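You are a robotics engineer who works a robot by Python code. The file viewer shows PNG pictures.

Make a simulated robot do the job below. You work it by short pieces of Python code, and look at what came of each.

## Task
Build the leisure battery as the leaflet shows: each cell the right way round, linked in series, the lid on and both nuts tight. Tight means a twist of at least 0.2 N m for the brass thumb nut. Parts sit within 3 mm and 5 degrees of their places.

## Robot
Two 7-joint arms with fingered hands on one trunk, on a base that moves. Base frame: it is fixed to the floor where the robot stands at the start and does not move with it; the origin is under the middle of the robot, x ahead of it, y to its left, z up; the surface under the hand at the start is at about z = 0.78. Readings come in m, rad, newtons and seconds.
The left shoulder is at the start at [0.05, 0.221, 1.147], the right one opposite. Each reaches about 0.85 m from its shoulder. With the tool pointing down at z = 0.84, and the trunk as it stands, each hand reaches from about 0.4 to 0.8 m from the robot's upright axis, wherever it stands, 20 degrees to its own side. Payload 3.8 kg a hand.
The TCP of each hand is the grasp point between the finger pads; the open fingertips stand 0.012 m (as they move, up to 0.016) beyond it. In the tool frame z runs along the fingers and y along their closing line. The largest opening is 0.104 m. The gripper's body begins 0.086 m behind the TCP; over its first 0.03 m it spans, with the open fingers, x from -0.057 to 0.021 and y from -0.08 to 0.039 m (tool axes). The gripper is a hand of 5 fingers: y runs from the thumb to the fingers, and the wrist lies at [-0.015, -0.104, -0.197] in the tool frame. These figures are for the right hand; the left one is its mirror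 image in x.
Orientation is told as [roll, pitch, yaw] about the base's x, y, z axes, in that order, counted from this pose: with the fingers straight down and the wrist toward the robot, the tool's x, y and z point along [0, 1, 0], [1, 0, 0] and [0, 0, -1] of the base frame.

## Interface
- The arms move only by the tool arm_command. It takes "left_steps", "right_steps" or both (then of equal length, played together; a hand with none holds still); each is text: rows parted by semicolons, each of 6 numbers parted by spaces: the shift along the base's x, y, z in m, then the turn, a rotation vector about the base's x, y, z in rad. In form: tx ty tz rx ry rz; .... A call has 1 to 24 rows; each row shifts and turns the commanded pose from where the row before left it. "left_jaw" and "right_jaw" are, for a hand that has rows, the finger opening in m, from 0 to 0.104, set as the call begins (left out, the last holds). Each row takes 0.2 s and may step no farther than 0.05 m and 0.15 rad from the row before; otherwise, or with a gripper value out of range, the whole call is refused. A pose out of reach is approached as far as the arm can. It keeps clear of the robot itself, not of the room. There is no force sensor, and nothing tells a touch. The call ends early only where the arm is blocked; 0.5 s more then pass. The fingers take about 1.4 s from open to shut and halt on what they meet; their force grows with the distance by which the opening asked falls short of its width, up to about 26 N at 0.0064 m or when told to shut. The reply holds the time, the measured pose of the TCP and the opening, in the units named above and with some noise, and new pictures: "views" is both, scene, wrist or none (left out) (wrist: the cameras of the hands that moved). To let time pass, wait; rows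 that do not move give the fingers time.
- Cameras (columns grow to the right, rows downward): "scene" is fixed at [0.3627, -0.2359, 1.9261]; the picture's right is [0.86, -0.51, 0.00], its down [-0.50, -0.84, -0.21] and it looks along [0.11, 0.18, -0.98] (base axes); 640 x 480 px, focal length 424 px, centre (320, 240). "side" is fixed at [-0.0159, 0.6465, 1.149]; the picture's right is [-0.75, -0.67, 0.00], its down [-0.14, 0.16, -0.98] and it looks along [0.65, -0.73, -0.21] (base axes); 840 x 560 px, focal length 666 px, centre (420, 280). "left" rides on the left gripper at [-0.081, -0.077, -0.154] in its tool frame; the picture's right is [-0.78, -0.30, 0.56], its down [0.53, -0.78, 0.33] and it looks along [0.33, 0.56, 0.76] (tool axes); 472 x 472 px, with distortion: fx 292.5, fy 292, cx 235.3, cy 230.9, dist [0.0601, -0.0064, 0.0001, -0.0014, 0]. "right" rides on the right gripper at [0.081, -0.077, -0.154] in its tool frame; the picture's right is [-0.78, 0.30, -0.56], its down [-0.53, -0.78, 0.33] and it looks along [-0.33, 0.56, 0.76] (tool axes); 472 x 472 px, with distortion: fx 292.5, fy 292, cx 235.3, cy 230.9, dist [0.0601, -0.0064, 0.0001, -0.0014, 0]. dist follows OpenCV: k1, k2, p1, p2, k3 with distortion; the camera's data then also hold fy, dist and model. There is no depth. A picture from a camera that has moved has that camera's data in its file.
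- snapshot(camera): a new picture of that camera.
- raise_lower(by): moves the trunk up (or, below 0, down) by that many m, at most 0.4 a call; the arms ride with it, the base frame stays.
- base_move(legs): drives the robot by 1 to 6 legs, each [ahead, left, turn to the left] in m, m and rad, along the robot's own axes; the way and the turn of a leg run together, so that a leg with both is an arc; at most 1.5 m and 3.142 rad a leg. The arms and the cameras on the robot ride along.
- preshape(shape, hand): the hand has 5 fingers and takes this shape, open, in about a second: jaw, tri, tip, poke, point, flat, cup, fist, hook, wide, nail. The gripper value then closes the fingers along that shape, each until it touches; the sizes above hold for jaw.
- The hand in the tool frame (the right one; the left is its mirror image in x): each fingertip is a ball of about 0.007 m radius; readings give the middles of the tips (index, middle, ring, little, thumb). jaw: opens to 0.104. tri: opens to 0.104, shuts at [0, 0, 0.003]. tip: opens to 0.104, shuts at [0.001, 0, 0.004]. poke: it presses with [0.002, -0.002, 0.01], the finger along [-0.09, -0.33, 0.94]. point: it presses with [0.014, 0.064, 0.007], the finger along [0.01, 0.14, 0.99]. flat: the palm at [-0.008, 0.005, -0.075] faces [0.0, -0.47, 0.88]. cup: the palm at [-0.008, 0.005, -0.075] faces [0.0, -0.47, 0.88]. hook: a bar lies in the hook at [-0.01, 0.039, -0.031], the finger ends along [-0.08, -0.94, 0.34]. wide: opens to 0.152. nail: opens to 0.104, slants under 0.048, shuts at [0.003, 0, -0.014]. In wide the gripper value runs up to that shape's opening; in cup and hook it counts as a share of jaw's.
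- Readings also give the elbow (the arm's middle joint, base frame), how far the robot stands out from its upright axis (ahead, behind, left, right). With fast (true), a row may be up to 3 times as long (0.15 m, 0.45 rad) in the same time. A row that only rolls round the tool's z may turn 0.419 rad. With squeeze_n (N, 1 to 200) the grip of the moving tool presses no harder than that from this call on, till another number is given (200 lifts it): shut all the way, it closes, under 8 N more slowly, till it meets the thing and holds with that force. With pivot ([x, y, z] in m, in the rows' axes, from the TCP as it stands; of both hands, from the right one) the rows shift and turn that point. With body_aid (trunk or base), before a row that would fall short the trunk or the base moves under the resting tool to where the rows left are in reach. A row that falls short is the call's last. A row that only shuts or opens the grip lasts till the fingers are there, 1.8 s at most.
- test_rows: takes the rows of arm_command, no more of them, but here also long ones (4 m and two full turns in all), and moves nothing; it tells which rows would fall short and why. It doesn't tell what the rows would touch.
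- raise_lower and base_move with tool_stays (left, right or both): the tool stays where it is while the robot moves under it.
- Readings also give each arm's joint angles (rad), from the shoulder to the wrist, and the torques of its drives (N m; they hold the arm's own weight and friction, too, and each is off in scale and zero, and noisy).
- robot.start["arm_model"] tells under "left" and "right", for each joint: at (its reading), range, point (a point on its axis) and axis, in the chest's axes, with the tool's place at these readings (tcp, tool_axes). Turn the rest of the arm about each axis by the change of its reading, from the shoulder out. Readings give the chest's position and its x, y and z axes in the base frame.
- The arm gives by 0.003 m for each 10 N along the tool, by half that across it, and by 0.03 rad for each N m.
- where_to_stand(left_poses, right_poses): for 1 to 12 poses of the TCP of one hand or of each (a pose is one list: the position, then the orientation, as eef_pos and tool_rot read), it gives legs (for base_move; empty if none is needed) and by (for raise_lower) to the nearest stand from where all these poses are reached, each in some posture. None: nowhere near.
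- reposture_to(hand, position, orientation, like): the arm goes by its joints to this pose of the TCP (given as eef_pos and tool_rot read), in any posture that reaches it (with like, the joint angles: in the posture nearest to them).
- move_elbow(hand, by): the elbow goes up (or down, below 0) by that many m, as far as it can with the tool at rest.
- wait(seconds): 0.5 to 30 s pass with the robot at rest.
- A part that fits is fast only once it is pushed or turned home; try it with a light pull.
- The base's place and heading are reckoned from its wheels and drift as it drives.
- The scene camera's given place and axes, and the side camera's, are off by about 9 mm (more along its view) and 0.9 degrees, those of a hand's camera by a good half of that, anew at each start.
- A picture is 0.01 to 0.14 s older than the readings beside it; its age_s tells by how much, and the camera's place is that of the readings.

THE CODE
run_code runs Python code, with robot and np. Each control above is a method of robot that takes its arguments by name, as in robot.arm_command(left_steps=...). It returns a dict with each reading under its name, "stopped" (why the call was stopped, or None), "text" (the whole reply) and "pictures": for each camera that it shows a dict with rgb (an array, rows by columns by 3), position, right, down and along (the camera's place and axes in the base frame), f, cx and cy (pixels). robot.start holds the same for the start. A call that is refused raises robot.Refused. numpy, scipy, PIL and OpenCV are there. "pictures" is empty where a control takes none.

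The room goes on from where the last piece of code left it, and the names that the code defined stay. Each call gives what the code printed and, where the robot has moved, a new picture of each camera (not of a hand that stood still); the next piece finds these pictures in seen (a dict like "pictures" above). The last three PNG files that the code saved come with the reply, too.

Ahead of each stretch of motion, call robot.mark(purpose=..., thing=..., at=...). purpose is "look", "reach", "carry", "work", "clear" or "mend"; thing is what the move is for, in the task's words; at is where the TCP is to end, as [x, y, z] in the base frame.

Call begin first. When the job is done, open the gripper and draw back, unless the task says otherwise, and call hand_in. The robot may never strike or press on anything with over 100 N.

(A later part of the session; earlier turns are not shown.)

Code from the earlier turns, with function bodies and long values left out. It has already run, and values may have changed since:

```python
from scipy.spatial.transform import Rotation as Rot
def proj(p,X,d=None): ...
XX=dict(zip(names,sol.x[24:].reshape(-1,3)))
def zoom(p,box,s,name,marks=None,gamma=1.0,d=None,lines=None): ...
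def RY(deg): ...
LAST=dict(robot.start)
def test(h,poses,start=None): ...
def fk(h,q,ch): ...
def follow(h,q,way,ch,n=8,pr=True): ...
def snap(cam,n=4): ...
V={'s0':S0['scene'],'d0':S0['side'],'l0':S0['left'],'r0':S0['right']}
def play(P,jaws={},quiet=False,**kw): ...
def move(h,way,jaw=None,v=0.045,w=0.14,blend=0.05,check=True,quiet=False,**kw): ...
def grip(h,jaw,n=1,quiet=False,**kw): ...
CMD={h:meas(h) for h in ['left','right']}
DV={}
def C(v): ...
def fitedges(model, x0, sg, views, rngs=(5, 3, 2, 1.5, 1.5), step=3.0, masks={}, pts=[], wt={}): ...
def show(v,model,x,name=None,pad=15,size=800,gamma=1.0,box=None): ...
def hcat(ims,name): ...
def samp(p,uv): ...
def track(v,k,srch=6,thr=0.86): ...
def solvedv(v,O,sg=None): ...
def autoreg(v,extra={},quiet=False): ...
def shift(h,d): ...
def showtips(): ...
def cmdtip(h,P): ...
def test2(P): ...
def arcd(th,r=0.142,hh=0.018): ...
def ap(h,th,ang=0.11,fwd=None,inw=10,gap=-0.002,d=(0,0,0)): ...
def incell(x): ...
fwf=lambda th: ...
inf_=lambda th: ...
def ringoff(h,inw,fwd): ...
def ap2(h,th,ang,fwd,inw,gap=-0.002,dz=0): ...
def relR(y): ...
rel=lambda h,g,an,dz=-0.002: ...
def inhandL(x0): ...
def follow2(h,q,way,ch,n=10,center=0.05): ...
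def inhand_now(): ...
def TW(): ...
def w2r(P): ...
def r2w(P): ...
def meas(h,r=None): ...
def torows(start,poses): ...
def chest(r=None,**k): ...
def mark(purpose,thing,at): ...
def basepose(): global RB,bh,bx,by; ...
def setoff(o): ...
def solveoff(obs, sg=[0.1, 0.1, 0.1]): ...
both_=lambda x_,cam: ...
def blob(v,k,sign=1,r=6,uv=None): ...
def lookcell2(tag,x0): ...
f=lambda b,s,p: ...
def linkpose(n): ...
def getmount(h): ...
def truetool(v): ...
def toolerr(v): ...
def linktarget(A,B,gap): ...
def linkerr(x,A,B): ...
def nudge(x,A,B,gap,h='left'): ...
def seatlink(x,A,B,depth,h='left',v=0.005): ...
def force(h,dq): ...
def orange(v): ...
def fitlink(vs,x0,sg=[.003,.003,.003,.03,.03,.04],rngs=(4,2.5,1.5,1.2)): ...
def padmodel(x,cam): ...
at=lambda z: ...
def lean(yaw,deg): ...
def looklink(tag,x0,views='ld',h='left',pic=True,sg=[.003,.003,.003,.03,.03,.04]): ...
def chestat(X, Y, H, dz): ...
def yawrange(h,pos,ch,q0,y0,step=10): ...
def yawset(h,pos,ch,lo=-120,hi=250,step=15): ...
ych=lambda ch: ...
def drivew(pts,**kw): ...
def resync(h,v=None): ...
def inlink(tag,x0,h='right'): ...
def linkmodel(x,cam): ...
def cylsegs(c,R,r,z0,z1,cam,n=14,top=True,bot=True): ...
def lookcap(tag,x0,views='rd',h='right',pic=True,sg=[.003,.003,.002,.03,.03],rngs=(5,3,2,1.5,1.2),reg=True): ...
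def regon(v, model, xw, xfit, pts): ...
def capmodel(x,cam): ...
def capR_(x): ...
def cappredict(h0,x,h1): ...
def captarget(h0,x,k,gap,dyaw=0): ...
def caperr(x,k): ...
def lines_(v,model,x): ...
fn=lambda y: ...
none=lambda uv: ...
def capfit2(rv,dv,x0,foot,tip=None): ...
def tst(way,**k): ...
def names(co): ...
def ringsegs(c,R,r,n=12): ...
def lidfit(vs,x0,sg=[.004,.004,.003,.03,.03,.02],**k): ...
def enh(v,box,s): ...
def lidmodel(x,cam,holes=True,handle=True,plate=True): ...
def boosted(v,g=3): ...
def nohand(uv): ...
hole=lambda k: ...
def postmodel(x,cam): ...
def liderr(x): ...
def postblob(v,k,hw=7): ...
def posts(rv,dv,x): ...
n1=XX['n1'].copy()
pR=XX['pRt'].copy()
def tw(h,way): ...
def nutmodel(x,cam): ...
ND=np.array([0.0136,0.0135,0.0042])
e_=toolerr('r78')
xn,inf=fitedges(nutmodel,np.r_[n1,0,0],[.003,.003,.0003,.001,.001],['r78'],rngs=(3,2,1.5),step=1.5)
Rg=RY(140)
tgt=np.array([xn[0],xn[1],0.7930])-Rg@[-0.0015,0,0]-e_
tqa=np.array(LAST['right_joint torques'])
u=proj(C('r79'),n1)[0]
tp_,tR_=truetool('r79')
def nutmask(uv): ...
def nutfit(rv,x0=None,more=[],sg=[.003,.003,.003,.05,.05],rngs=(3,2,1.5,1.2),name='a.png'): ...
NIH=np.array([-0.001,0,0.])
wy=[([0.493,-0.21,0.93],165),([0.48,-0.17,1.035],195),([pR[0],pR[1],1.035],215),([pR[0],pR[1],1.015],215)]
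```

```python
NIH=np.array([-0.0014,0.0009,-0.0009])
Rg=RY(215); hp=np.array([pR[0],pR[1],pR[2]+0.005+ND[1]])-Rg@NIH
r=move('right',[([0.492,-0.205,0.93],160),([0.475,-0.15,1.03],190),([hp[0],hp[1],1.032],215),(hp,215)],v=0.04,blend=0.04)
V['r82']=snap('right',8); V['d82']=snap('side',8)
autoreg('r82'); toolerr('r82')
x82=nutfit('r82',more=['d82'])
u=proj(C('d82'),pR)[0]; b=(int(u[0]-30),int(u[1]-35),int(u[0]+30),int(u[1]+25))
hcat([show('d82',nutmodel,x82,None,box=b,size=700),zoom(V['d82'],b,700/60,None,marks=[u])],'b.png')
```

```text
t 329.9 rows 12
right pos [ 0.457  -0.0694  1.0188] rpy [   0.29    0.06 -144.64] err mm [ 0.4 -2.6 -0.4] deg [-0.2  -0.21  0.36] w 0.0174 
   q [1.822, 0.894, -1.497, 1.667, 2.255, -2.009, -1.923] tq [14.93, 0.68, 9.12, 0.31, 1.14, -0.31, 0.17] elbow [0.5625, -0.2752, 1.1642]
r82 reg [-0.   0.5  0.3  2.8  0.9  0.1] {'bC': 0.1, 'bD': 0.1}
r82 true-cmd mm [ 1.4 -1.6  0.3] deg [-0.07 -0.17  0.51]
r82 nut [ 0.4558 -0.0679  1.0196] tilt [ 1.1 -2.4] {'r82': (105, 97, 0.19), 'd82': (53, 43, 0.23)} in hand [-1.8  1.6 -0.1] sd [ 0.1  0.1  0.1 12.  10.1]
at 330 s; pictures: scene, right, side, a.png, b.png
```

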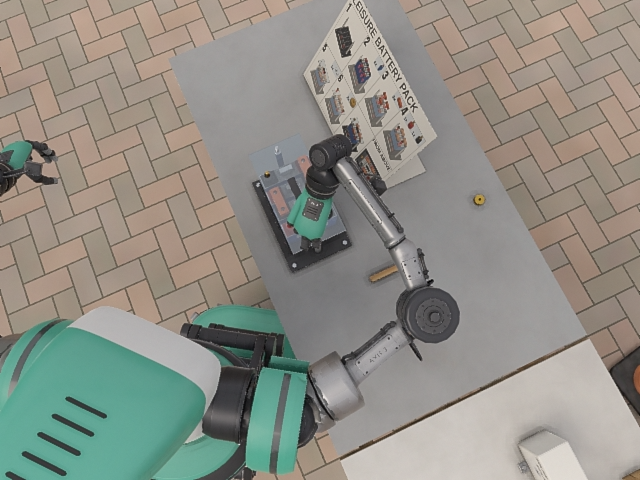

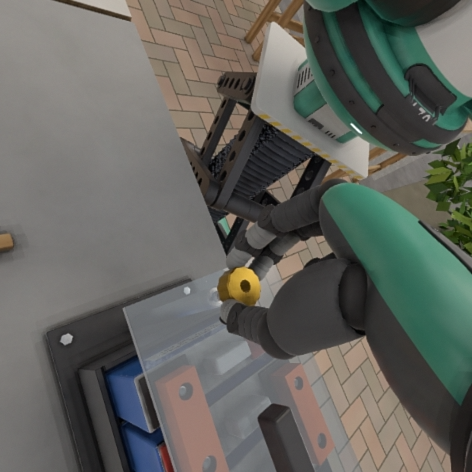

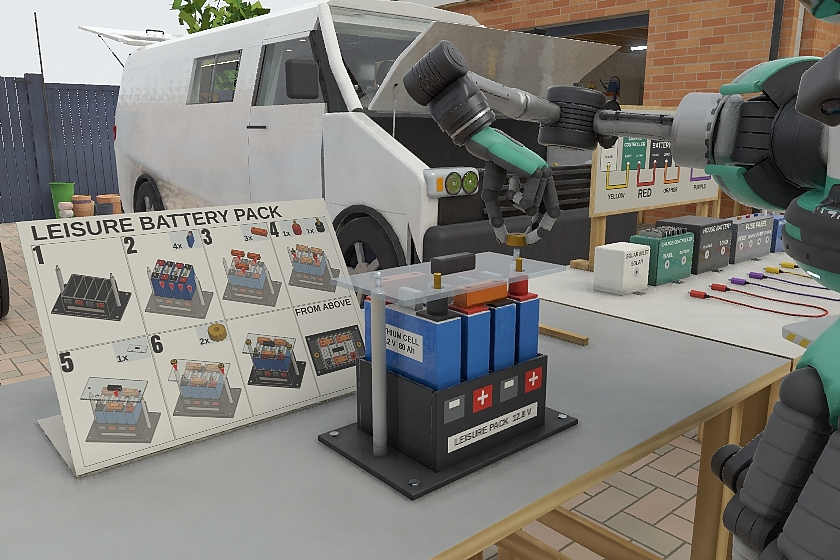

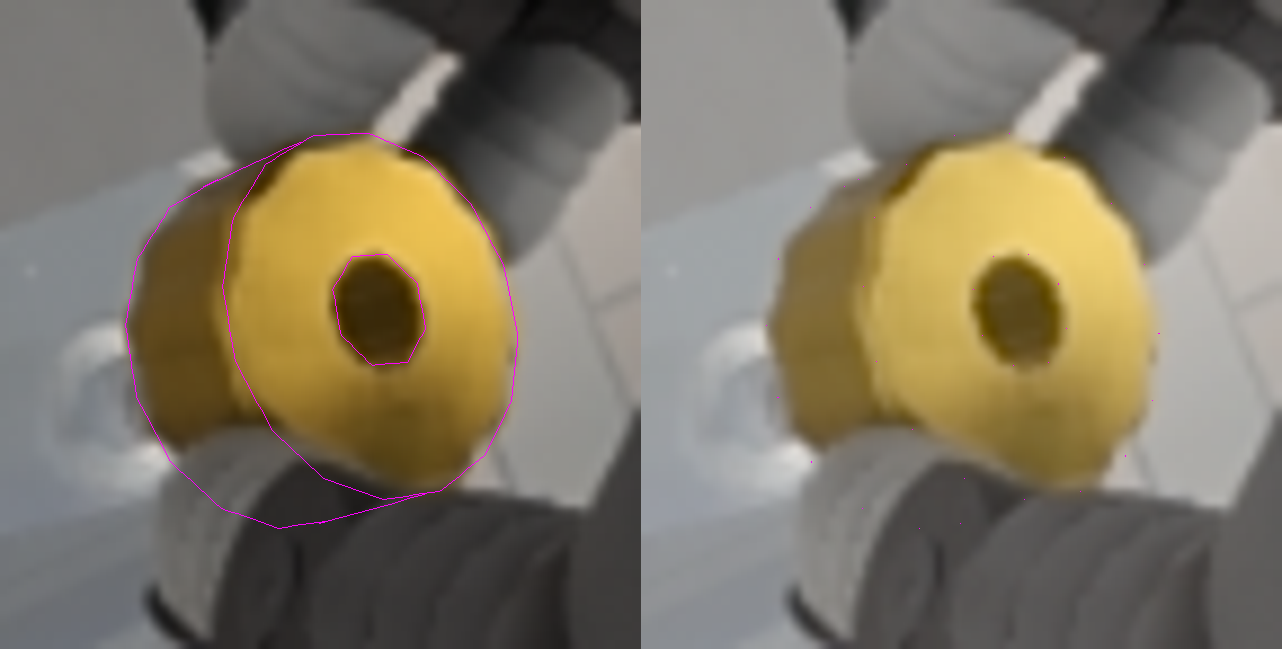

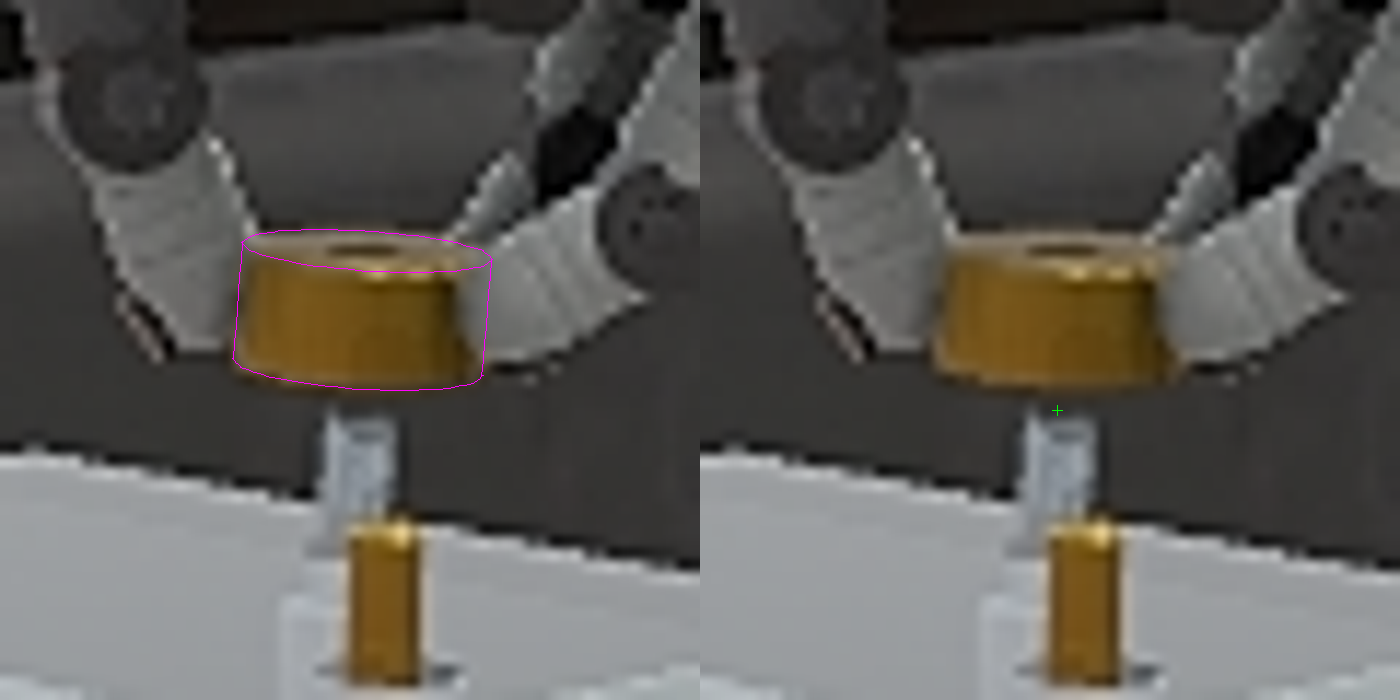

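```python
ims=[]
for k in ['h1','h2','h3','h4','h5','h6','pRs']:
    u=proj(C('r82'),XX[k])[0]; t=track('r82',k,thr=0.6); print(k,XX[k].round(4),u.round(2),t)
    if 15<u[0]<457 and 15<u[1]<457: ims.append(zoom(V['r82'],(int(u[0]-14),int(u[1]-14),int(u[0]+14),int(u[1]+14)),12,None,marks=[u]))
hcat(ims,'a.png')
```

```text
h1 [0.5225 0.1054 0.9793] [265.39 642.85] None
h2 [0.5159 0.0618 0.9793] [237.51 547.78] None
h3 [0.5108 0.0181 0.9793] [210.87 465.83] None
h4 [ 0.5049 -0.0255  0.9794] [187.4 391.6] None
h5 [0.4264 0.0721 0.9793] [322.24 440.54] None
h6 [0.421  0.0283 0.9793] [299.27 382.95] None
pRs [ 0.4552 -0.0662  0.9792] [216.12 297.14] None
at 330 s; pictures: a.png
```

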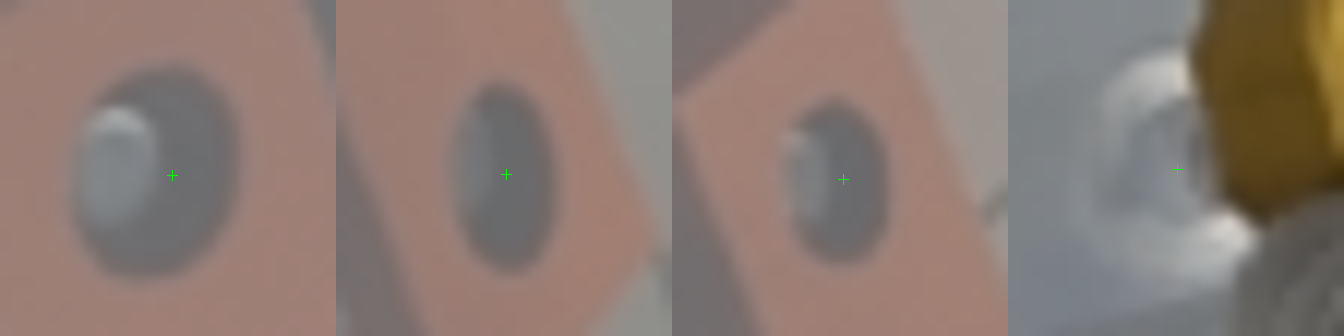

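```python
def holec(v,k):
    p=C(v); X=XX[k].copy()
    if (X-p['position'])@p['along']<0.05: return None
    g=np.arange(-0.0075,0.00751,0.00025); G=np.stack(np.meshgrid(g,g),-1).reshape(-1,2); rr=np.hypot(*G.T); G=G[rr<=0.0075]; rr=rr[rr<=0.0075]
    for it in range(4):
        uv=proj(p,X+np.c_[G,np.zeros(len(G))])
        if uv.min()<1 or uv.max()>471: return None
        I=samp(p,uv).reshape(len(G),-1).astype(float); o=I[:,0]-I[:,2]; out=o[rr>0.0065]; hi=np.median(out); lo=np.median(o[rr<0.003])
        if hi-lo<20: return None
        w=np.clip(((hi-o)/(hi-lo)-0.2)/0.6,0,1); X[:2]+=(G*w[:,None]).sum(0)/w.sum()
    if np.percentile(out,5)<lo+0.6*(hi-lo): return None
    return proj(p,X)[0]
def reg(v,extra={}):
    O={k:t for k in ['h1','h2','h3','h4','h5','h6'] for t in [holec(v,k)] if t is not None}; O.update(extra)
    return autoreg(v,O)
reg('r82'); toolerr('r82')
x82=nutfit('r82',x82,more=['d82'],sg=[.003,.003,.003,.02,.02],name=None)
def nuterr(x,P):
    R=Rot.from_rotvec([x[3],x[4],0]).as_matrix(); f_=x[:3]-R[:,2]*ND[1]; print('nut foot - post top mm',((f_-P)*1000).round(1)); return f_-P
e_=nuterr(x82,pR)
```

```text
r82 reg [-0.8  1.5  0.7  0.8 -0.9  1.4] {'bC': 0.2, 'bD': 0.2, 'h4': 0.4, 'h5': 0.1, 'h6': 0.3}
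r82 true-cmd mm [ 0.8 -1.1  0.4] deg [-0.19 -0.27  0.58]
r82 nut [ 0.4553 -0.0673  1.0197] tilt [ 0.9 -1.8] {'r82': (107, 92, 0.17), 'd82': (54, 45, 0.2)} in hand [-1.7  1.5 -0.1] sd [ 0.1  0.1  0.1 10.3 11.3]
nut foot - post top mm [ 0.6 -1.   4.7]
at 330 s; pictures: none, as the robot has not moved
```

```python
def nutstate(n,P,x0=None,name='a.png',dx=None):
    rv,dv='r%d'%n,'d%d'%n; V[rv]=snap('right',6); V[dv]=snap('side',6); reg(rv); toolerr(rv)
    x=nutfit(rv,x0,more=[dv],sg=[.003,.003,.003,.02,.02],name=None); nuterr(x,P)
    u=proj(C(dv),P)[0]; k=1 if P is pR else 1.35; b=(int(u[0]-30*k),int(u[1]-30*k),int(u[0]+30*k),int(u[1]+30*k))
    if name: hcat([show(rv,nutmodel,x,None,size=600,pad=22),zoom(V[dv],b,600/(b[2]-b[0]),None,marks=[u])],name)
    return x
def TQ(): return np.array(LAST['right_joint torques'])
c0_=CMD['right']; Dr=Rot.from_rotvec(np.radians([-0.5,1.0,0])).as_matrix()
foot=pR+e_
def hand_for(dz): return (pR+[0,0,dz]+Dr@(c0_[0]-foot),Dr@c0_[1])
P_=[hand_for(d) for d in(0.0025,0.001,-0.001,-0.003)]
print(test('right',P_).split('\n')[0])
mark('carry','brass thumb nut',P_[-1][0])
tqa=TQ()
r=play({'right':P_})
print('F',force('right',TQ()-tqa))
x83=nutstate(83,pR)
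```

```text
every row is in reach
t 331.1 rows 4
right pos [ 0.4567 -0.0674  1.0124] rpy [  -0.06   -0.52 -144.59] err mm [ 0.4 -1.7  0.9] deg [ 0.25 -0.54  0.41] w 0.0174 
   q [1.805, 0.89, -1.497, 1.662, 2.253, -2.0, -1.93] tq [15.04, -0.23, 8.74, 0.34, 1.34, -0.22, 0.11] elbow [0.5621, -0.2731, 1.1646]
F [-1.3  0.3 -0.1]
r83 reg [-1.2  1.2  0.5  1.2 -0.6  2. ] {'bC': 0.2, 'bD': 0.2, 'h4': 0.3, 'h5': 0.1, 'h6': 0.2}
r83 true-cmd mm [-0.1 -0.5  1.6] deg [ 0.13 -0.65  0.52]
r83 nut [ 0.4546 -0.0657  1.0135] tilt [-0.4 -0.3] {'r83': (107, 88, 0.24), 'd83': (53, 47, 0.26)} in hand [-1.3  1.1 -0.3] sd [ 0.1  0.1  0.1 11.2  9.6]
nut foot - post top mm [-0.5  0.3 -1.6]
at 331 s; pictures: scene, right, side, a.png
```

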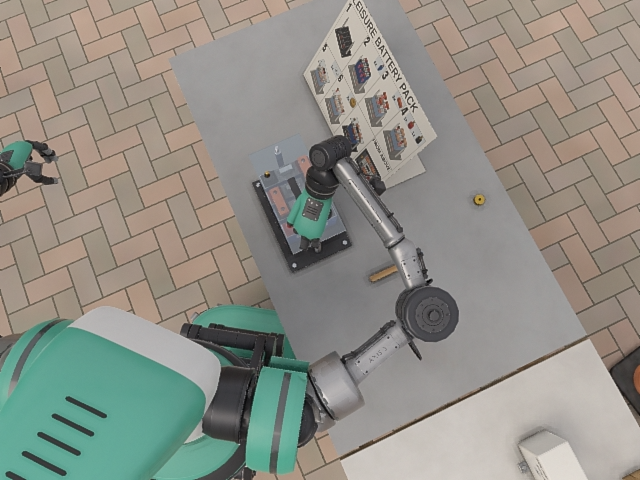

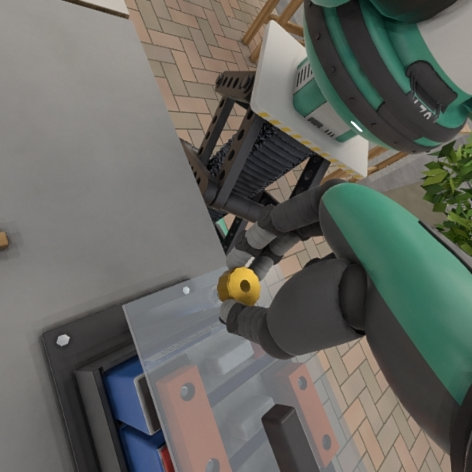

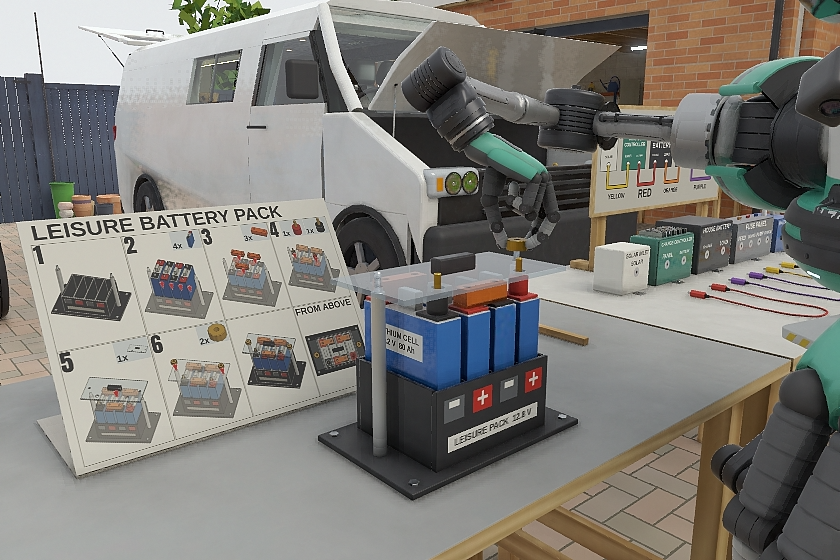

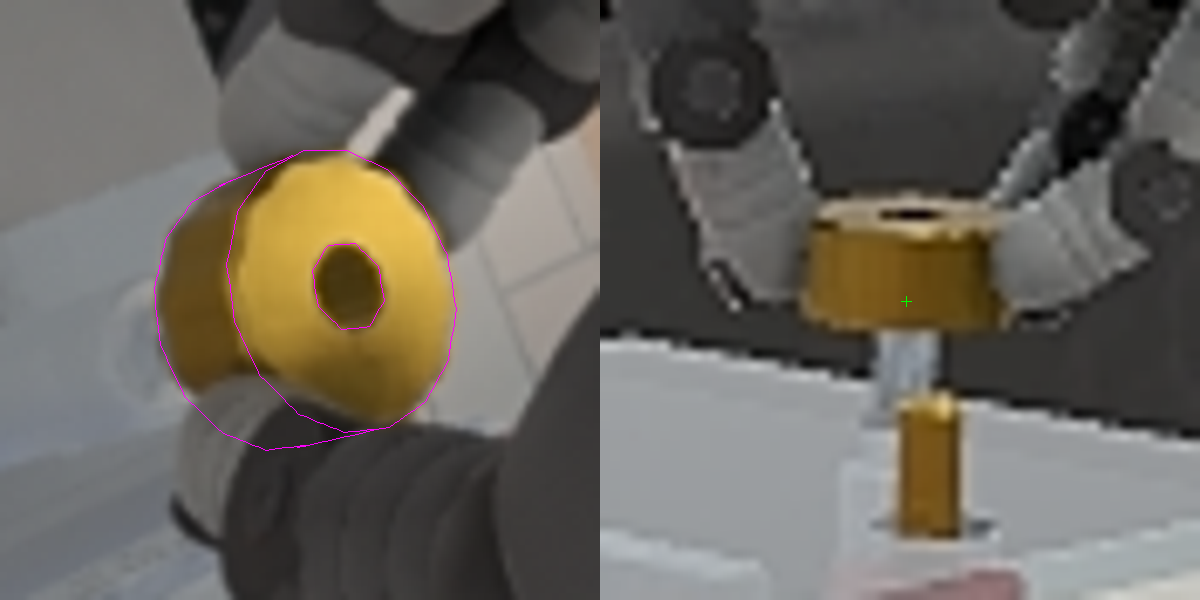

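```python
for i_ in range(4):
    c0_=CMD['right']
    r=play({'right':[(c0_[0]+[0.0001*(i_==0),0,-d],c0_[1]) for d in(0.0018,0.0035)]},quiet=True)
    F_=force('right',TQ()-tqa); print(CMD['right'][0],meas('right')[0],F_,LAST['right_width'])
    if F_[2]<-2.5: break
x84=nutstate(84,pR)
```

```text
[ 0.4564 -0.0657  1.008 ] [ 0.4564 -0.0673  1.0076] [-0.4 -0.2  0.4] 0.0174
[ 0.4564 -0.0657  1.0045] [ 0.456  -0.0686  1.0047] [-0.4 -0.2  0.3] 0.0174
[ 0.4564 -0.0657  1.001 ] [ 0.4553 -0.0677  1.0015] [-1.7 -0.8 -3.6] 0.0182
r84 reg [-0.6  0.7  0.7 -0.  -1.9  2.1] {'bC': 0.1, 'bD': 0.2, 'h4': 0.3, 'h5': 0.1, 'h6': 0.2}
r84 true-cmd mm [-0.3 -1.5  2.5] deg [ 0.18 -0.71  0.53]
r84 nut [ 0.4552 -0.0663  1.0043] tilt [0.  0.4] {'r84': (110, 79, 0.32), 'd84': (53, 46, 0.12)} in hand [-1.3  0.3 -0.8] sd [ 0.1  0.1  0.1  9.  10.5]
nut foot - post top mm [ -0.1  -0.1 -10.8]
at 333 s; pictures: scene, right, side, a.png
```

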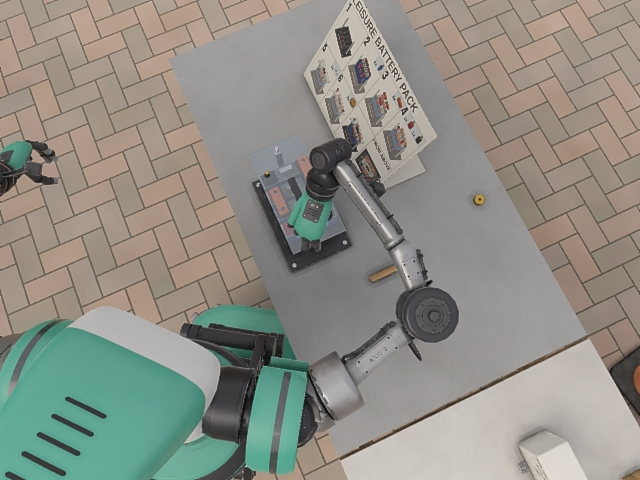

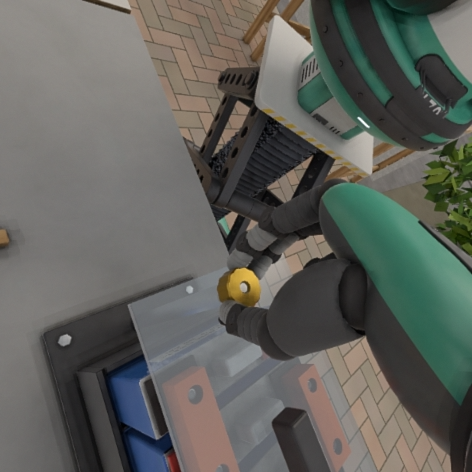

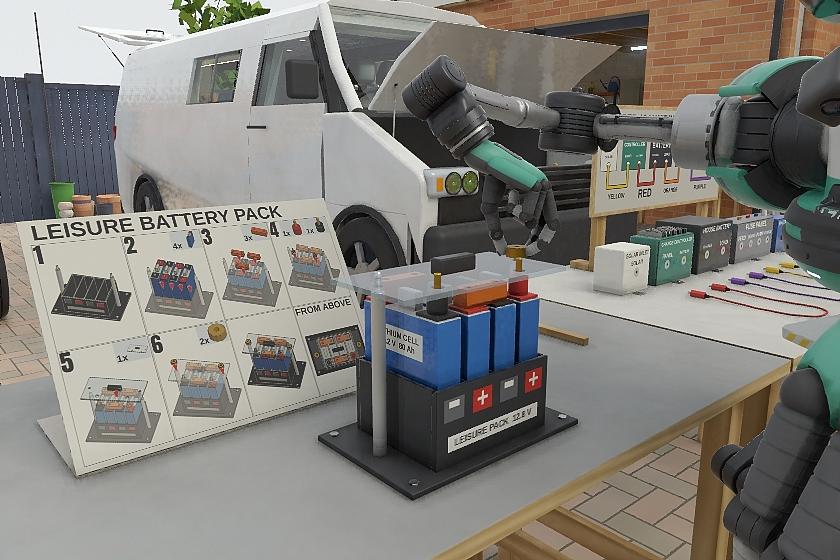

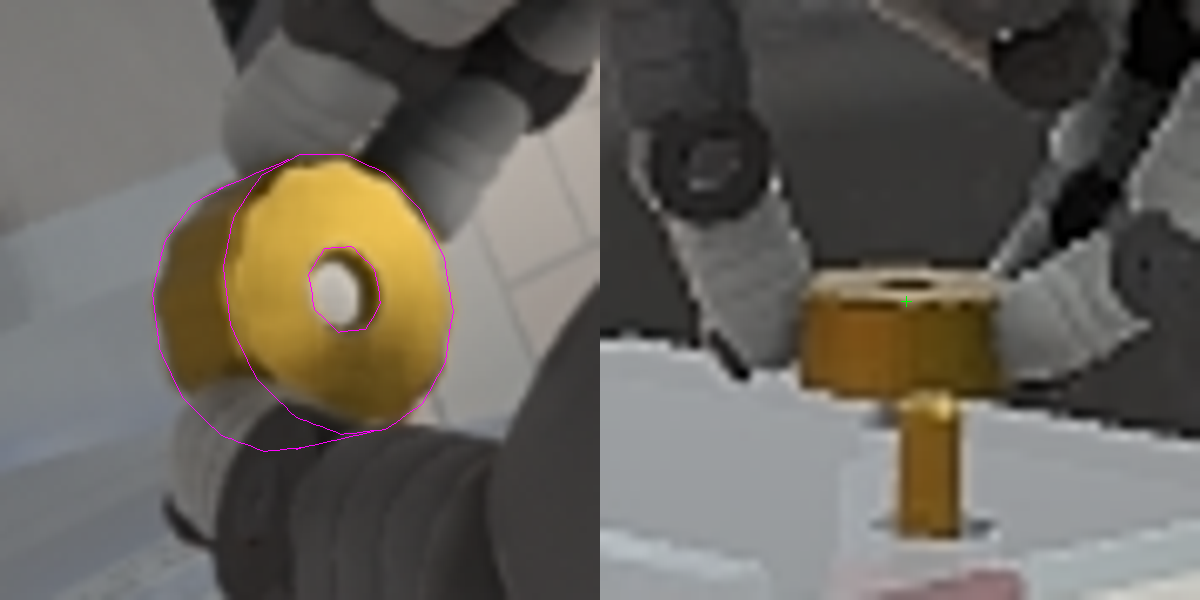

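```python
def wrench(h,dq):
    _,_,pts,axs=fk(h,LAST[h+'_joint angles'],chest()); p=meas(h)[0]; J=np.c_[np.cross(axs,p-pts),axs]
    w=1/np.array([.5,.5,.35,.35,.1,.1,.03]); A_=np.r_[J*w[:,None],np.diag(1/np.array([8,8,8,.08,.08,1.]))]
    return np.linalg.lstsq(A_,np.r_[np.array(dq)*w,np.zeros(6)],rcond=None)[0].round(2)
def stroke(P,y0,y1,z0,z1,off0,off1,D0=None,step=0.147):
    n=int(np.ceil(abs(np.radians(y1-y0))/step)); out=[]
    for t in np.linspace(0,1,n+1)[1:]:
        Rz=RY(y0+(y1-y0)*t); D=np.eye(3) if D0 is None else Rot.from_rotvec(Rot.from_matrix(D0).as_rotvec()*(1-t)).as_matrix()
        o=np.array(off0)*(1-t)+np.array(off1)*t; q=np.r_[P[:2]+o-(Rz@NIH)[:2],z0+(z1-z0)*t]; out.append((q,D@Rz))
    return out
NIH=np.array([-0.0013,0.0007,-0.0007])
c0_=CMD['right']; off215=c0_[0][:2]-(pR[:2]-(RY(215)@NIH)[:2]); print(off215)
P_=stroke(pR,215,65,c0_[0][2],c0_[0][2]-0.0015,off215,[0,0],Dr)
print(test('right',P_).split('\n')[0])
mark('work','brass thumb nut',P_[-1][0])
r=play({'right':P_})
print(LAST['right_fingertips'])
x85=nutstate(85,pR,x84)
```

```text
[-0.      0.0011]
every row is in reach
t 337.4 rows 18
right pos [ 0.4536 -0.0665  1.0014] rpy [ 0.23 -0.17 65.69] err mm [-0.1 -0.2  1.9] deg [0.25 0.14 0.69] w 0.0185 
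   q [1.775, 1.487, -1.419, 2.477, 1.299, -1.213, 0.784] tq [6.16, 1.18, 6.31, -0.19, -0.32, -0.26, 0.07] elbow [0.5362, -0.4436, 1.1509]
[[0.0084, 0.0149, 0.0043], [-0.0085, 0.0177, 0.0031], [-0.0247, -0.0039, -0.066], [-0.0364, -0.0059, -0.0705], [-0.0003, -0.0173, 0.0029]]
r85 reg [ 0.1 -0.2 -0.1  3.1 -1.6 -0.7] {'bB': 0.1, 'bC': 0.0, 'bD': 0.1, 'n2': 0.1, 'h2': 0.1, 'h5': 0.0, 'h6': 0.1, 'h1': 0.1}
r85 true-cmd mm [-0.7  0.   2.8] deg [0.46 0.06 0.76]
r85 nut [ 0.4557 -0.0656  1.0026] tilt [-2.3  3.3] {'r85': (99, 92, 0.17), 'd85': (59, 38, 0.4)} in hand [-2.2  1.7 -0.3] sd [ 0.1  0.1  0.2 14.4  9.2]
nut foot - post top mm [ -0.2  -0.  -12.4]
at 337 s; pictures: scene, right, side, a.png
```

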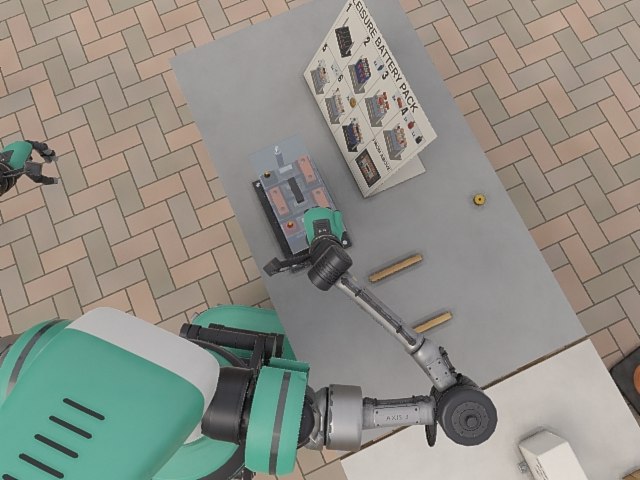

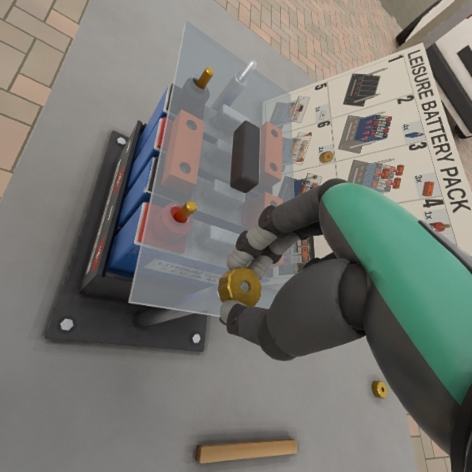

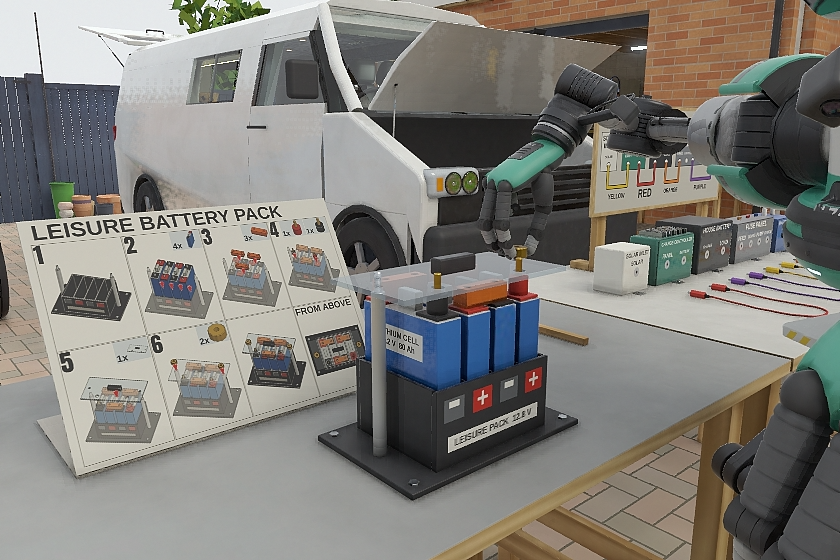

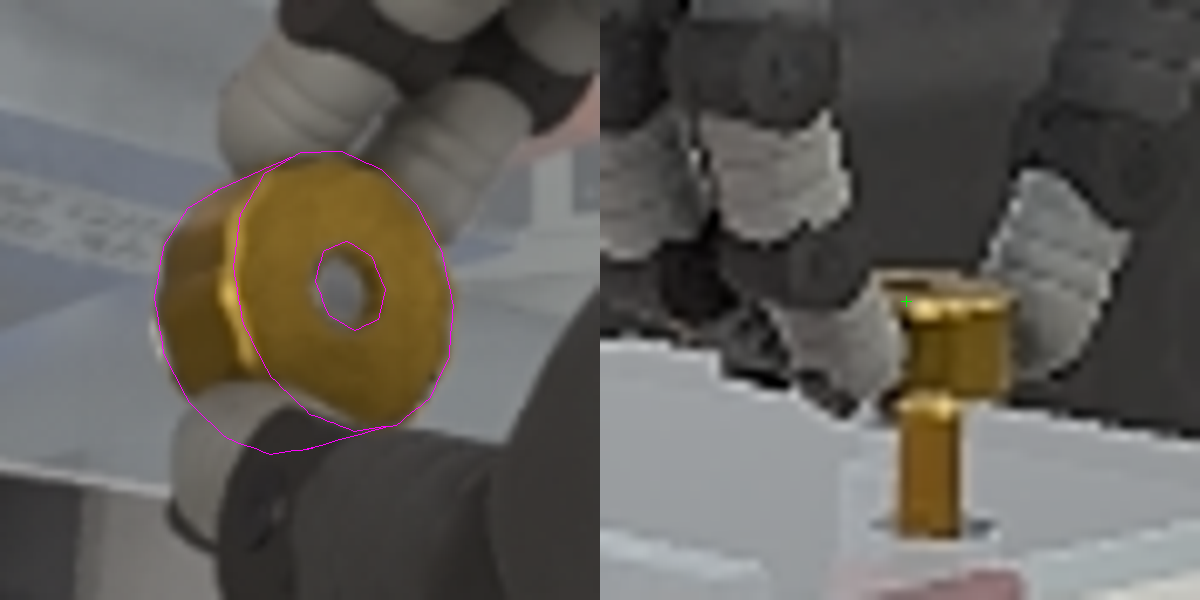

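```python
def windback(P,y0,y1,z,off,jaw=0.038,lift=0.0015,**kw):
    c=CMD['right']; q0=c[0]+[0,0,lift]; tot=np.radians(y1-y0)-0.14; n=int(np.ceil((tot-0.22)/0.41)); a=np.cumsum([0.22]+[(tot-0.22)/n]*n)
    P_=[(q0,c[1])]+[(q0,RY(y0+np.degrees(t))) for t in a]+[(np.r_[P[:2]+off-(RY(y1)@NIH)[:2],z],RY(y1))]
    t=test('right',P_).split('\n')[0]
    if 'short' in t: print(t); raise RuntimeError
    return play({'right':P_},{'right':jaw},**kw)
mark('reach','brass thumb nut',[pR[0],pR[1],1.002])
r=windback(pR,65,215,1.0022,off215)
print(LAST['right_fingertips'])
x86=nutstate(86,pR,np.r_[pR[:2],1.003,0,0])
```

```text
t 339.6 rows 9
right pos [ 0.4555 -0.0671  1.0022] rpy [  -0.23    0.29 -144.87] err mm [-0.9 -1.4 -0. ] deg [ 0.35 -0.1   0.13] w 0.037 
   q [1.778, 0.902, -1.499, 1.679, 2.224, -1.972, -1.943] tq [15.43, -0.25, 8.22, -0.09, 1.06, -0.45, 0.14] elbow [0.5624, -0.2766, 1.1615]
[[0.0081, 0.026, 0.0038], [-0.0075, 0.0254, 0.0035], [-0.0244, -0.0069, -0.0556], [-0.0354, -0.0081, -0.062], [0.0002, -0.028, 0.0031]]
r86 reg [-0.1  1.1 -0.3  1.3  0.2  2. ] {'bC': 0.3, 'bD': 0.1, 'h4': 0.2, 'h5': 0.1, 'h6': 0.3}
r86 true-cmd mm [-0.7 -0.8  0.6] deg [ 0.25 -0.08  0.3 ]
r86 nut [ 0.4551 -0.0662  1.0037] tilt [-0.2  0.9] {'r86': (111, 89, 0.32), 'd86': (61, 61, 0.31)} in hand [-0.6  0.3 -0.9] sd [ 0.1  0.1  0.2 12.2 12.6]
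nut foot - post top mm [ -0.2  -0.1 -11.3]
at 340 s; pictures: scene, right, side, a.png
```

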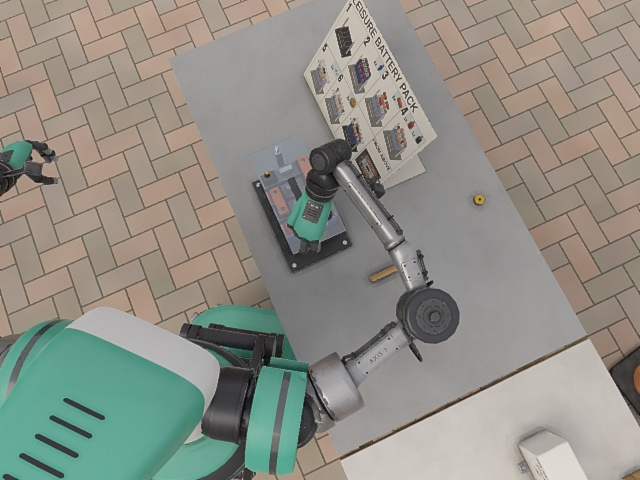

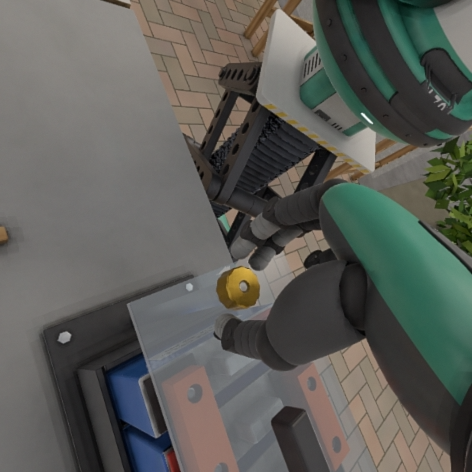

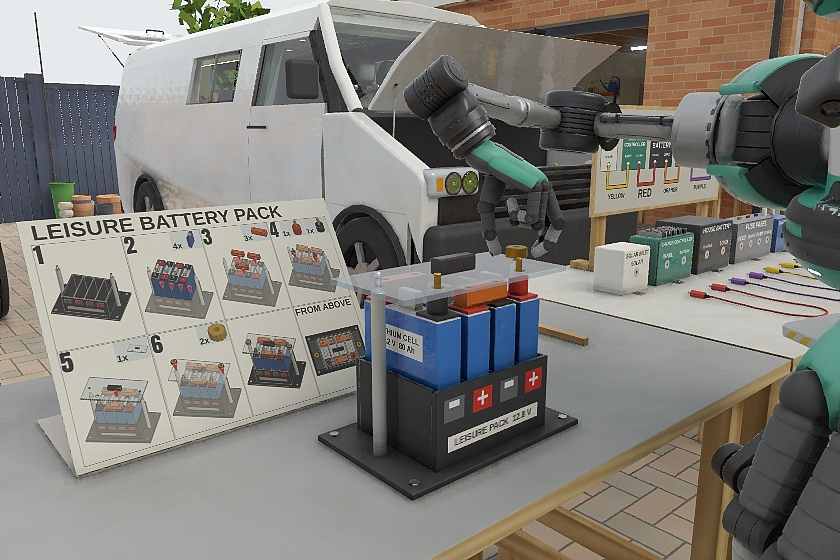

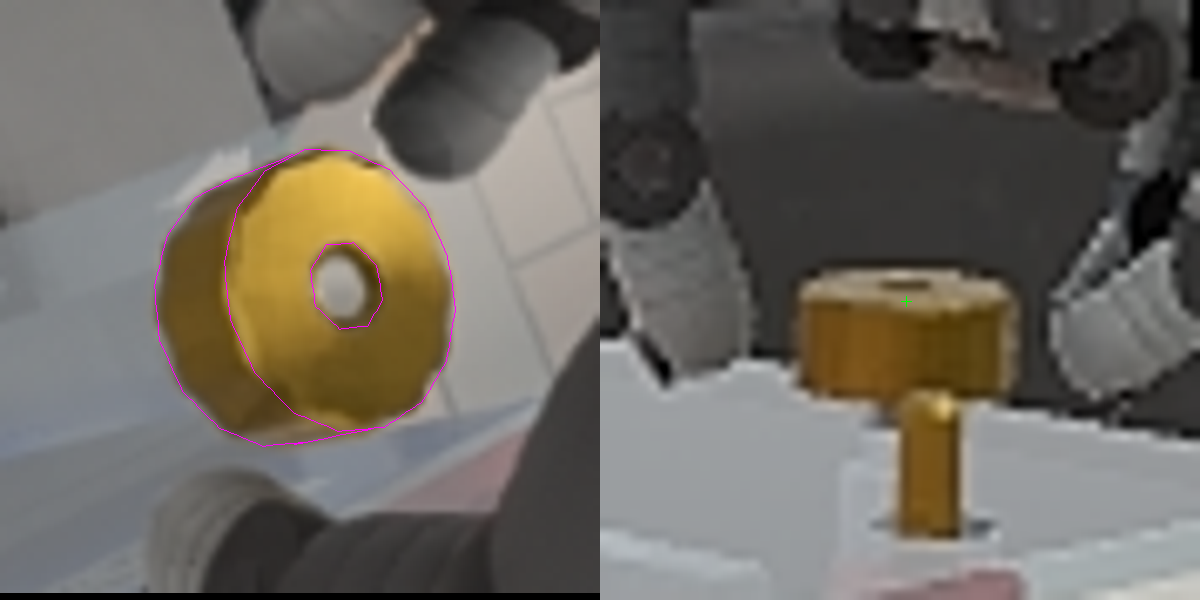

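```python
def rollrows(y0,y1,mx):
    tot=abs(np.radians(y1-y0)); rest=tot-0.14-0.12; n=int(np.ceil(rest/mx)); return y0+np.sign(y1-y0)*np.degrees(np.cumsum([0.14]+[rest/n]*n+[0.12]))
def turn(AX,y0,y1,feed=0.0008,sq=15,mx=0.3):
    c=CMD['right']; q=np.r_[AX,c[0][2]-feed]
    P_=[c]+[(q,RY(y)) for y in rollrows(y0,y1,mx)]
    t=test('right',P_).split('\n')[0]
    if 'short' in t: print(t); raise RuntimeError
    mark('work','brass thumb nut',q)
    r=play({'right':P_},{'right':0.0},quiet=True,squeeze_n=sq); rep('turn'); return r
def back(AX,y0,y1,z,jaw=0.038):
    c=CMD['right']; q=np.r_[AX,z]
    P_=[(q,c[1])]+[(q,RY(y)) for y in rollrows(y0,y1,0.41)]
    t=test('right',P_).split('\n')[0]
    if 'short' in t: print(t); raise RuntimeError
    mark('reach','brass thumb nut',q)
    r=play({'right':P_},{'right':jaw},quiet=True); rep('back'); return r
def rep(w):
    p,R=meas('right'); c=CMD['right']
    print(w,'t',LAST['time'],'err',((p-c[0])*1000).round(1),np.degrees(Rot.from_matrix(R@c[1].T).as_rotvec()).round(2),'w',LAST['right_width'],'q',LAST['right_joint angles'],'tq',LAST['right_joint torques'],LAST['stopped'])
AXR=pR[:2]+[0.0007,0.0005]
r=turn(AXR,215,50); print(LAST['right_fingertips'])
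V['r87']=snap('right',4); V['d87']=snap('side',4)
r=back(AXR,50,230,1.0018)
x88=nutstate(88,pR,np.r_[pR[:2],1.003,0,0])
```

```text
turn t 343.2 err [-0.9 -0.8 -0.3] [0.21 0.34 0.05] w 0.0189 q [1.813, 1.403, -1.475, 2.503, 1.164, -1.384, 1.138] tq [10.21, 0.97, 8.79, -1.74, -1.66, -0.33, 0.11] None
[[0.0097, 0.0164, 0.0045], [-0.0084, 0.0166, 0.0031], [-0.025, -0.0034, -0.0648], [-0.037, -0.0056, -0.0703], [0.0002, -0.0166, 0.0033]]
back t 346.9 err [-0.7 -2.5 -1.5] [ 0.21 -0.02  0.31] w 0.0362 q [1.916, 0.84, -1.674, 1.679, 2.224, -2.012, -2.187] tq [15.99, -0.43, 8.52, -0.37, 0.94, -0.54, 0.1] None
r88 reg [-0.5  2.4  1.1  2.4 -1.1  2. ] {'bD': 0.1, 'h4': 0.2, 'h6': 0.1}
r88 true-cmd mm [-0.6 -1.2  1.1] deg [ 0.28 -0.    0.48]
r88 nut [ 0.4552 -0.0662  1.003 ] tilt [-0.4  1.4] {'r88': (112, 94, 0.25), 'd88': (61, 54, 0.23)} in hand [-0.5 -0.5 -0.2] sd [ 0.1  0.1  0.1 10.8 10. ]
nut foot - post top mm [ -0.3  -0.2 -12. ]
at 347 s; pictures: scene, right, side, a.png
```

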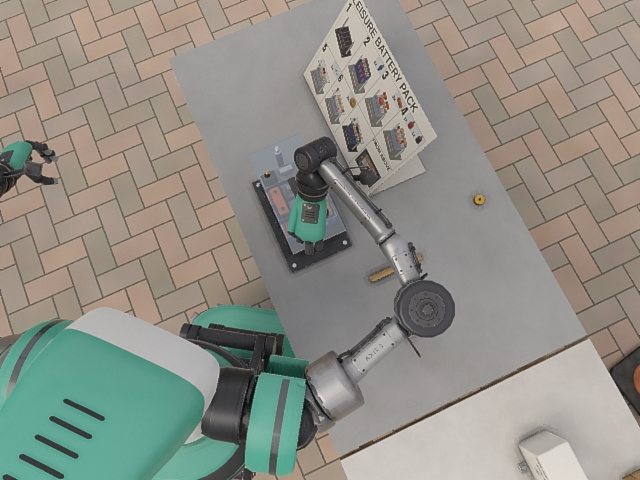

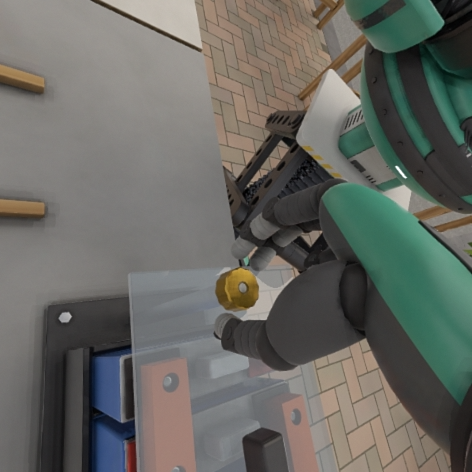

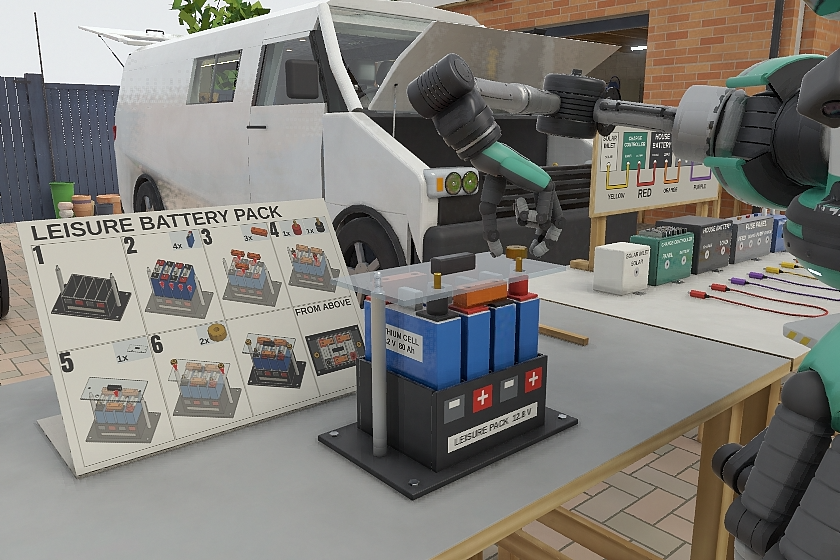

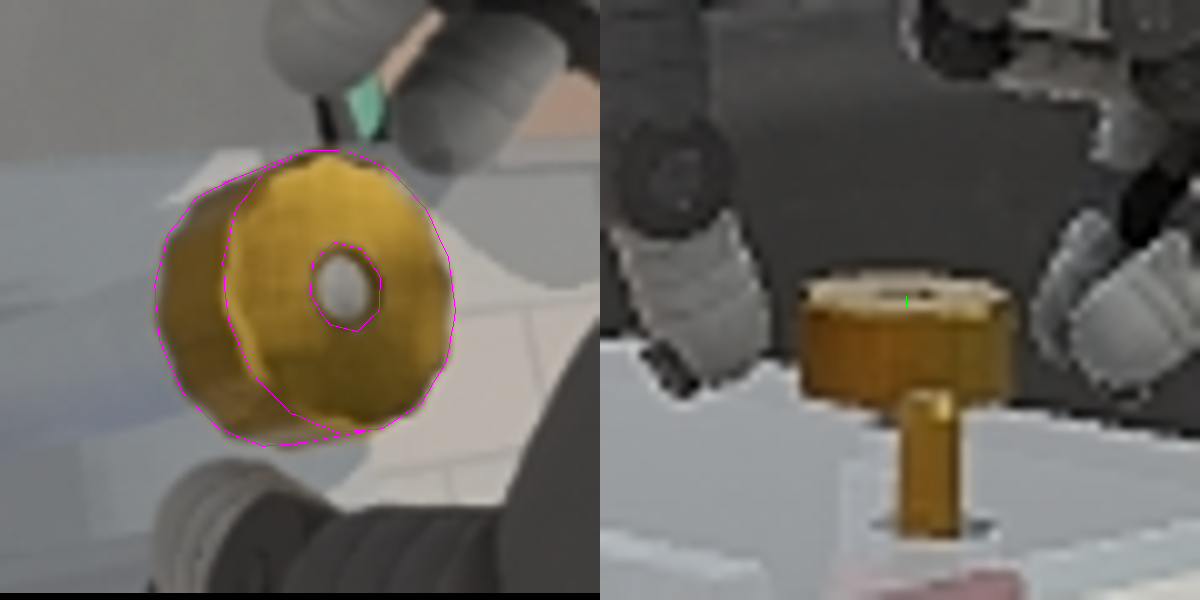

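```python
ztop=x88[2]; ycur=230; base50=None; n_=89
for i_ in range(3):
    r=turn(AXR,ycur,50); t7=LAST['right_joint torques'][6]; print(LAST['right_fingertips'][:2],LAST['right_fingertips'][4])
    V['r%dt'%n_]=snap('right',4); V['d%dt'%n_]=snap('side',4); TQ50=TQ()
    if abs(t7-0.11)>0.12: print('torque rises'); ycur=50; break
    ztop-=0.00073
    r=back(AXR,50,222,ztop-0.0012); ycur=222
    xq=nutstate(n_,pR,np.r_[pR[:2],ztop,0,0]); ztop=xq[2]; n_+=1
```

```text
turn t 350.5 err [-1.2 -2.2 -0.9] [-0.24 -0.02  0.28] w 0.0194 q [2.082, 1.401, -1.73, 2.505, 1.19, -1.358, 1.143] tq [9.0, -1.2, 7.85, -1.61, -1.8, -0.07, 0.12] None
[[0.0088, 0.0156, 0.0038], [-0.01, 0.0164, 0.0027]] [-0.0002, -0.0178, 0.0029]
back t 353.8 err [ 0.2 -1.3  0.3] [0.33 0.06 0.12] w 0.0368 q [1.915, 0.866, -1.686, 1.67, 2.255, -1.955, -2.087] tq [15.45, -0.86, 8.61, -0.49, 1.09, -0.55, 0.17] None
r89 reg [-0.7  2.2  0.4 -0.4 -1.   3.9] {'bD': 0.1, 'h4': 0.3, 'h6': 0.2}
r89 true-cmd mm [-0.2 -0.3  1.5] deg [ 0.2  -0.1   0.29]
r89 nut [ 0.4553 -0.0663  1.0026] tilt [-0.1  1.3] {'r89': (103, 87, 0.26), 'd89': (54, 52, 0.18)} in hand [ 0.   0.5 -0. ] sd [ 0.1  0.1  0.1 10.3  9.5]
nut foot - post top mm [ -0.2  -0.2 -12.5]
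turn t 357.7 err [-0.3 -2.3 -0.8] [0.12 0.05 0.33] w 0.0197 q [2.101, 1.407, -1.752, 2.505, 1.19, -1.347, 1.143] tq [8.03, -2.23, 7.76, -1.54, -1.01, -0.25, 0.07] None
[[0.0085, 0.0168, 0.0044], [-0.0084, 0.0162, 0.0038]] [0.0002, -0.0185, 0.0037]
back t 361.2 err [ 0.2 -2.8  1.2] [ 0.28 -0.14  0.06] w 0.0379 q [1.913, 0.871, -1.672, 1.677, 2.253, -1.958, -2.08] tq [15.51, -0.86, 8.34, -0.48, 1.01, -0.54, 0.17] None
r90 reg [ 0.3  2.3 -0.3  1.2 -2.   2.4] {'bD': 0.0, 'h4': 0.2, 'h6': 0.2}
r90 true-cmd mm [-0.2 -0.8  1.7] deg [ 0.3  -0.27  0.24]
r90 nut [ 0.4551 -0.0662  1.0019] tilt [-0.5  1. ] {'r90': (101, 76, 0.27), 'd90': (62, 52, 0.25)} in hand [-0.5  0.3  0.6] sd [ 0.1  0.1  0.1 11.4  8.7]
nut foot - post top mm [ -0.3  -0.2 -13.2]
turn t 365.2 err [-0.8 -2.4  0.4] [0.07 0.17 0.05] w 0.0191 q [2.028, 1.403, -1.688, 2.505, 1.178, -1.354, 1.147] tq [8.75, -1.22, 8.39, -0.68, -1.16, 0.29, 0.16] None
[[0.0096, 0.0158, 0.0035], [-0.0092, 0.0169, 0.004]] [-0.0001, -0.0176, 0.0031]
back t 368.4 err [-0.1 -1.   0.3] [ 0.57 -0.03  0.35] w 0.0384 q [1.944, 0.871, -1.707, 1.679, 2.267, -1.948, -2.096] tq [15.13, -1.04, 8.31, -0.63, 1.01, -0.58, 0.16] None
r91 reg [ 0.2  1.1  0.5  0.6 -2.6  3.3] {'bD': 0.1, 'h4': 0.2, 'h6': 0.2}
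r91 true-cmd mm [-0.2 -0.6  1.6] deg [ 0.46 -0.11  0.61]
r91 nut [ 0.4552 -0.0663  1.0013] tilt [-0.5  1.2] {'r91': (100, 84, 0.32), 'd91': (58, 55, 0.15)} in hand [-0.2  0.4  0.2] sd [ 0.1  0.1  0.1 13.1 10.4]
nut foot - post top mm [ -0.2  -0.3 -13.7]
at 368 s; pictures: scene, right, side, a.png
```

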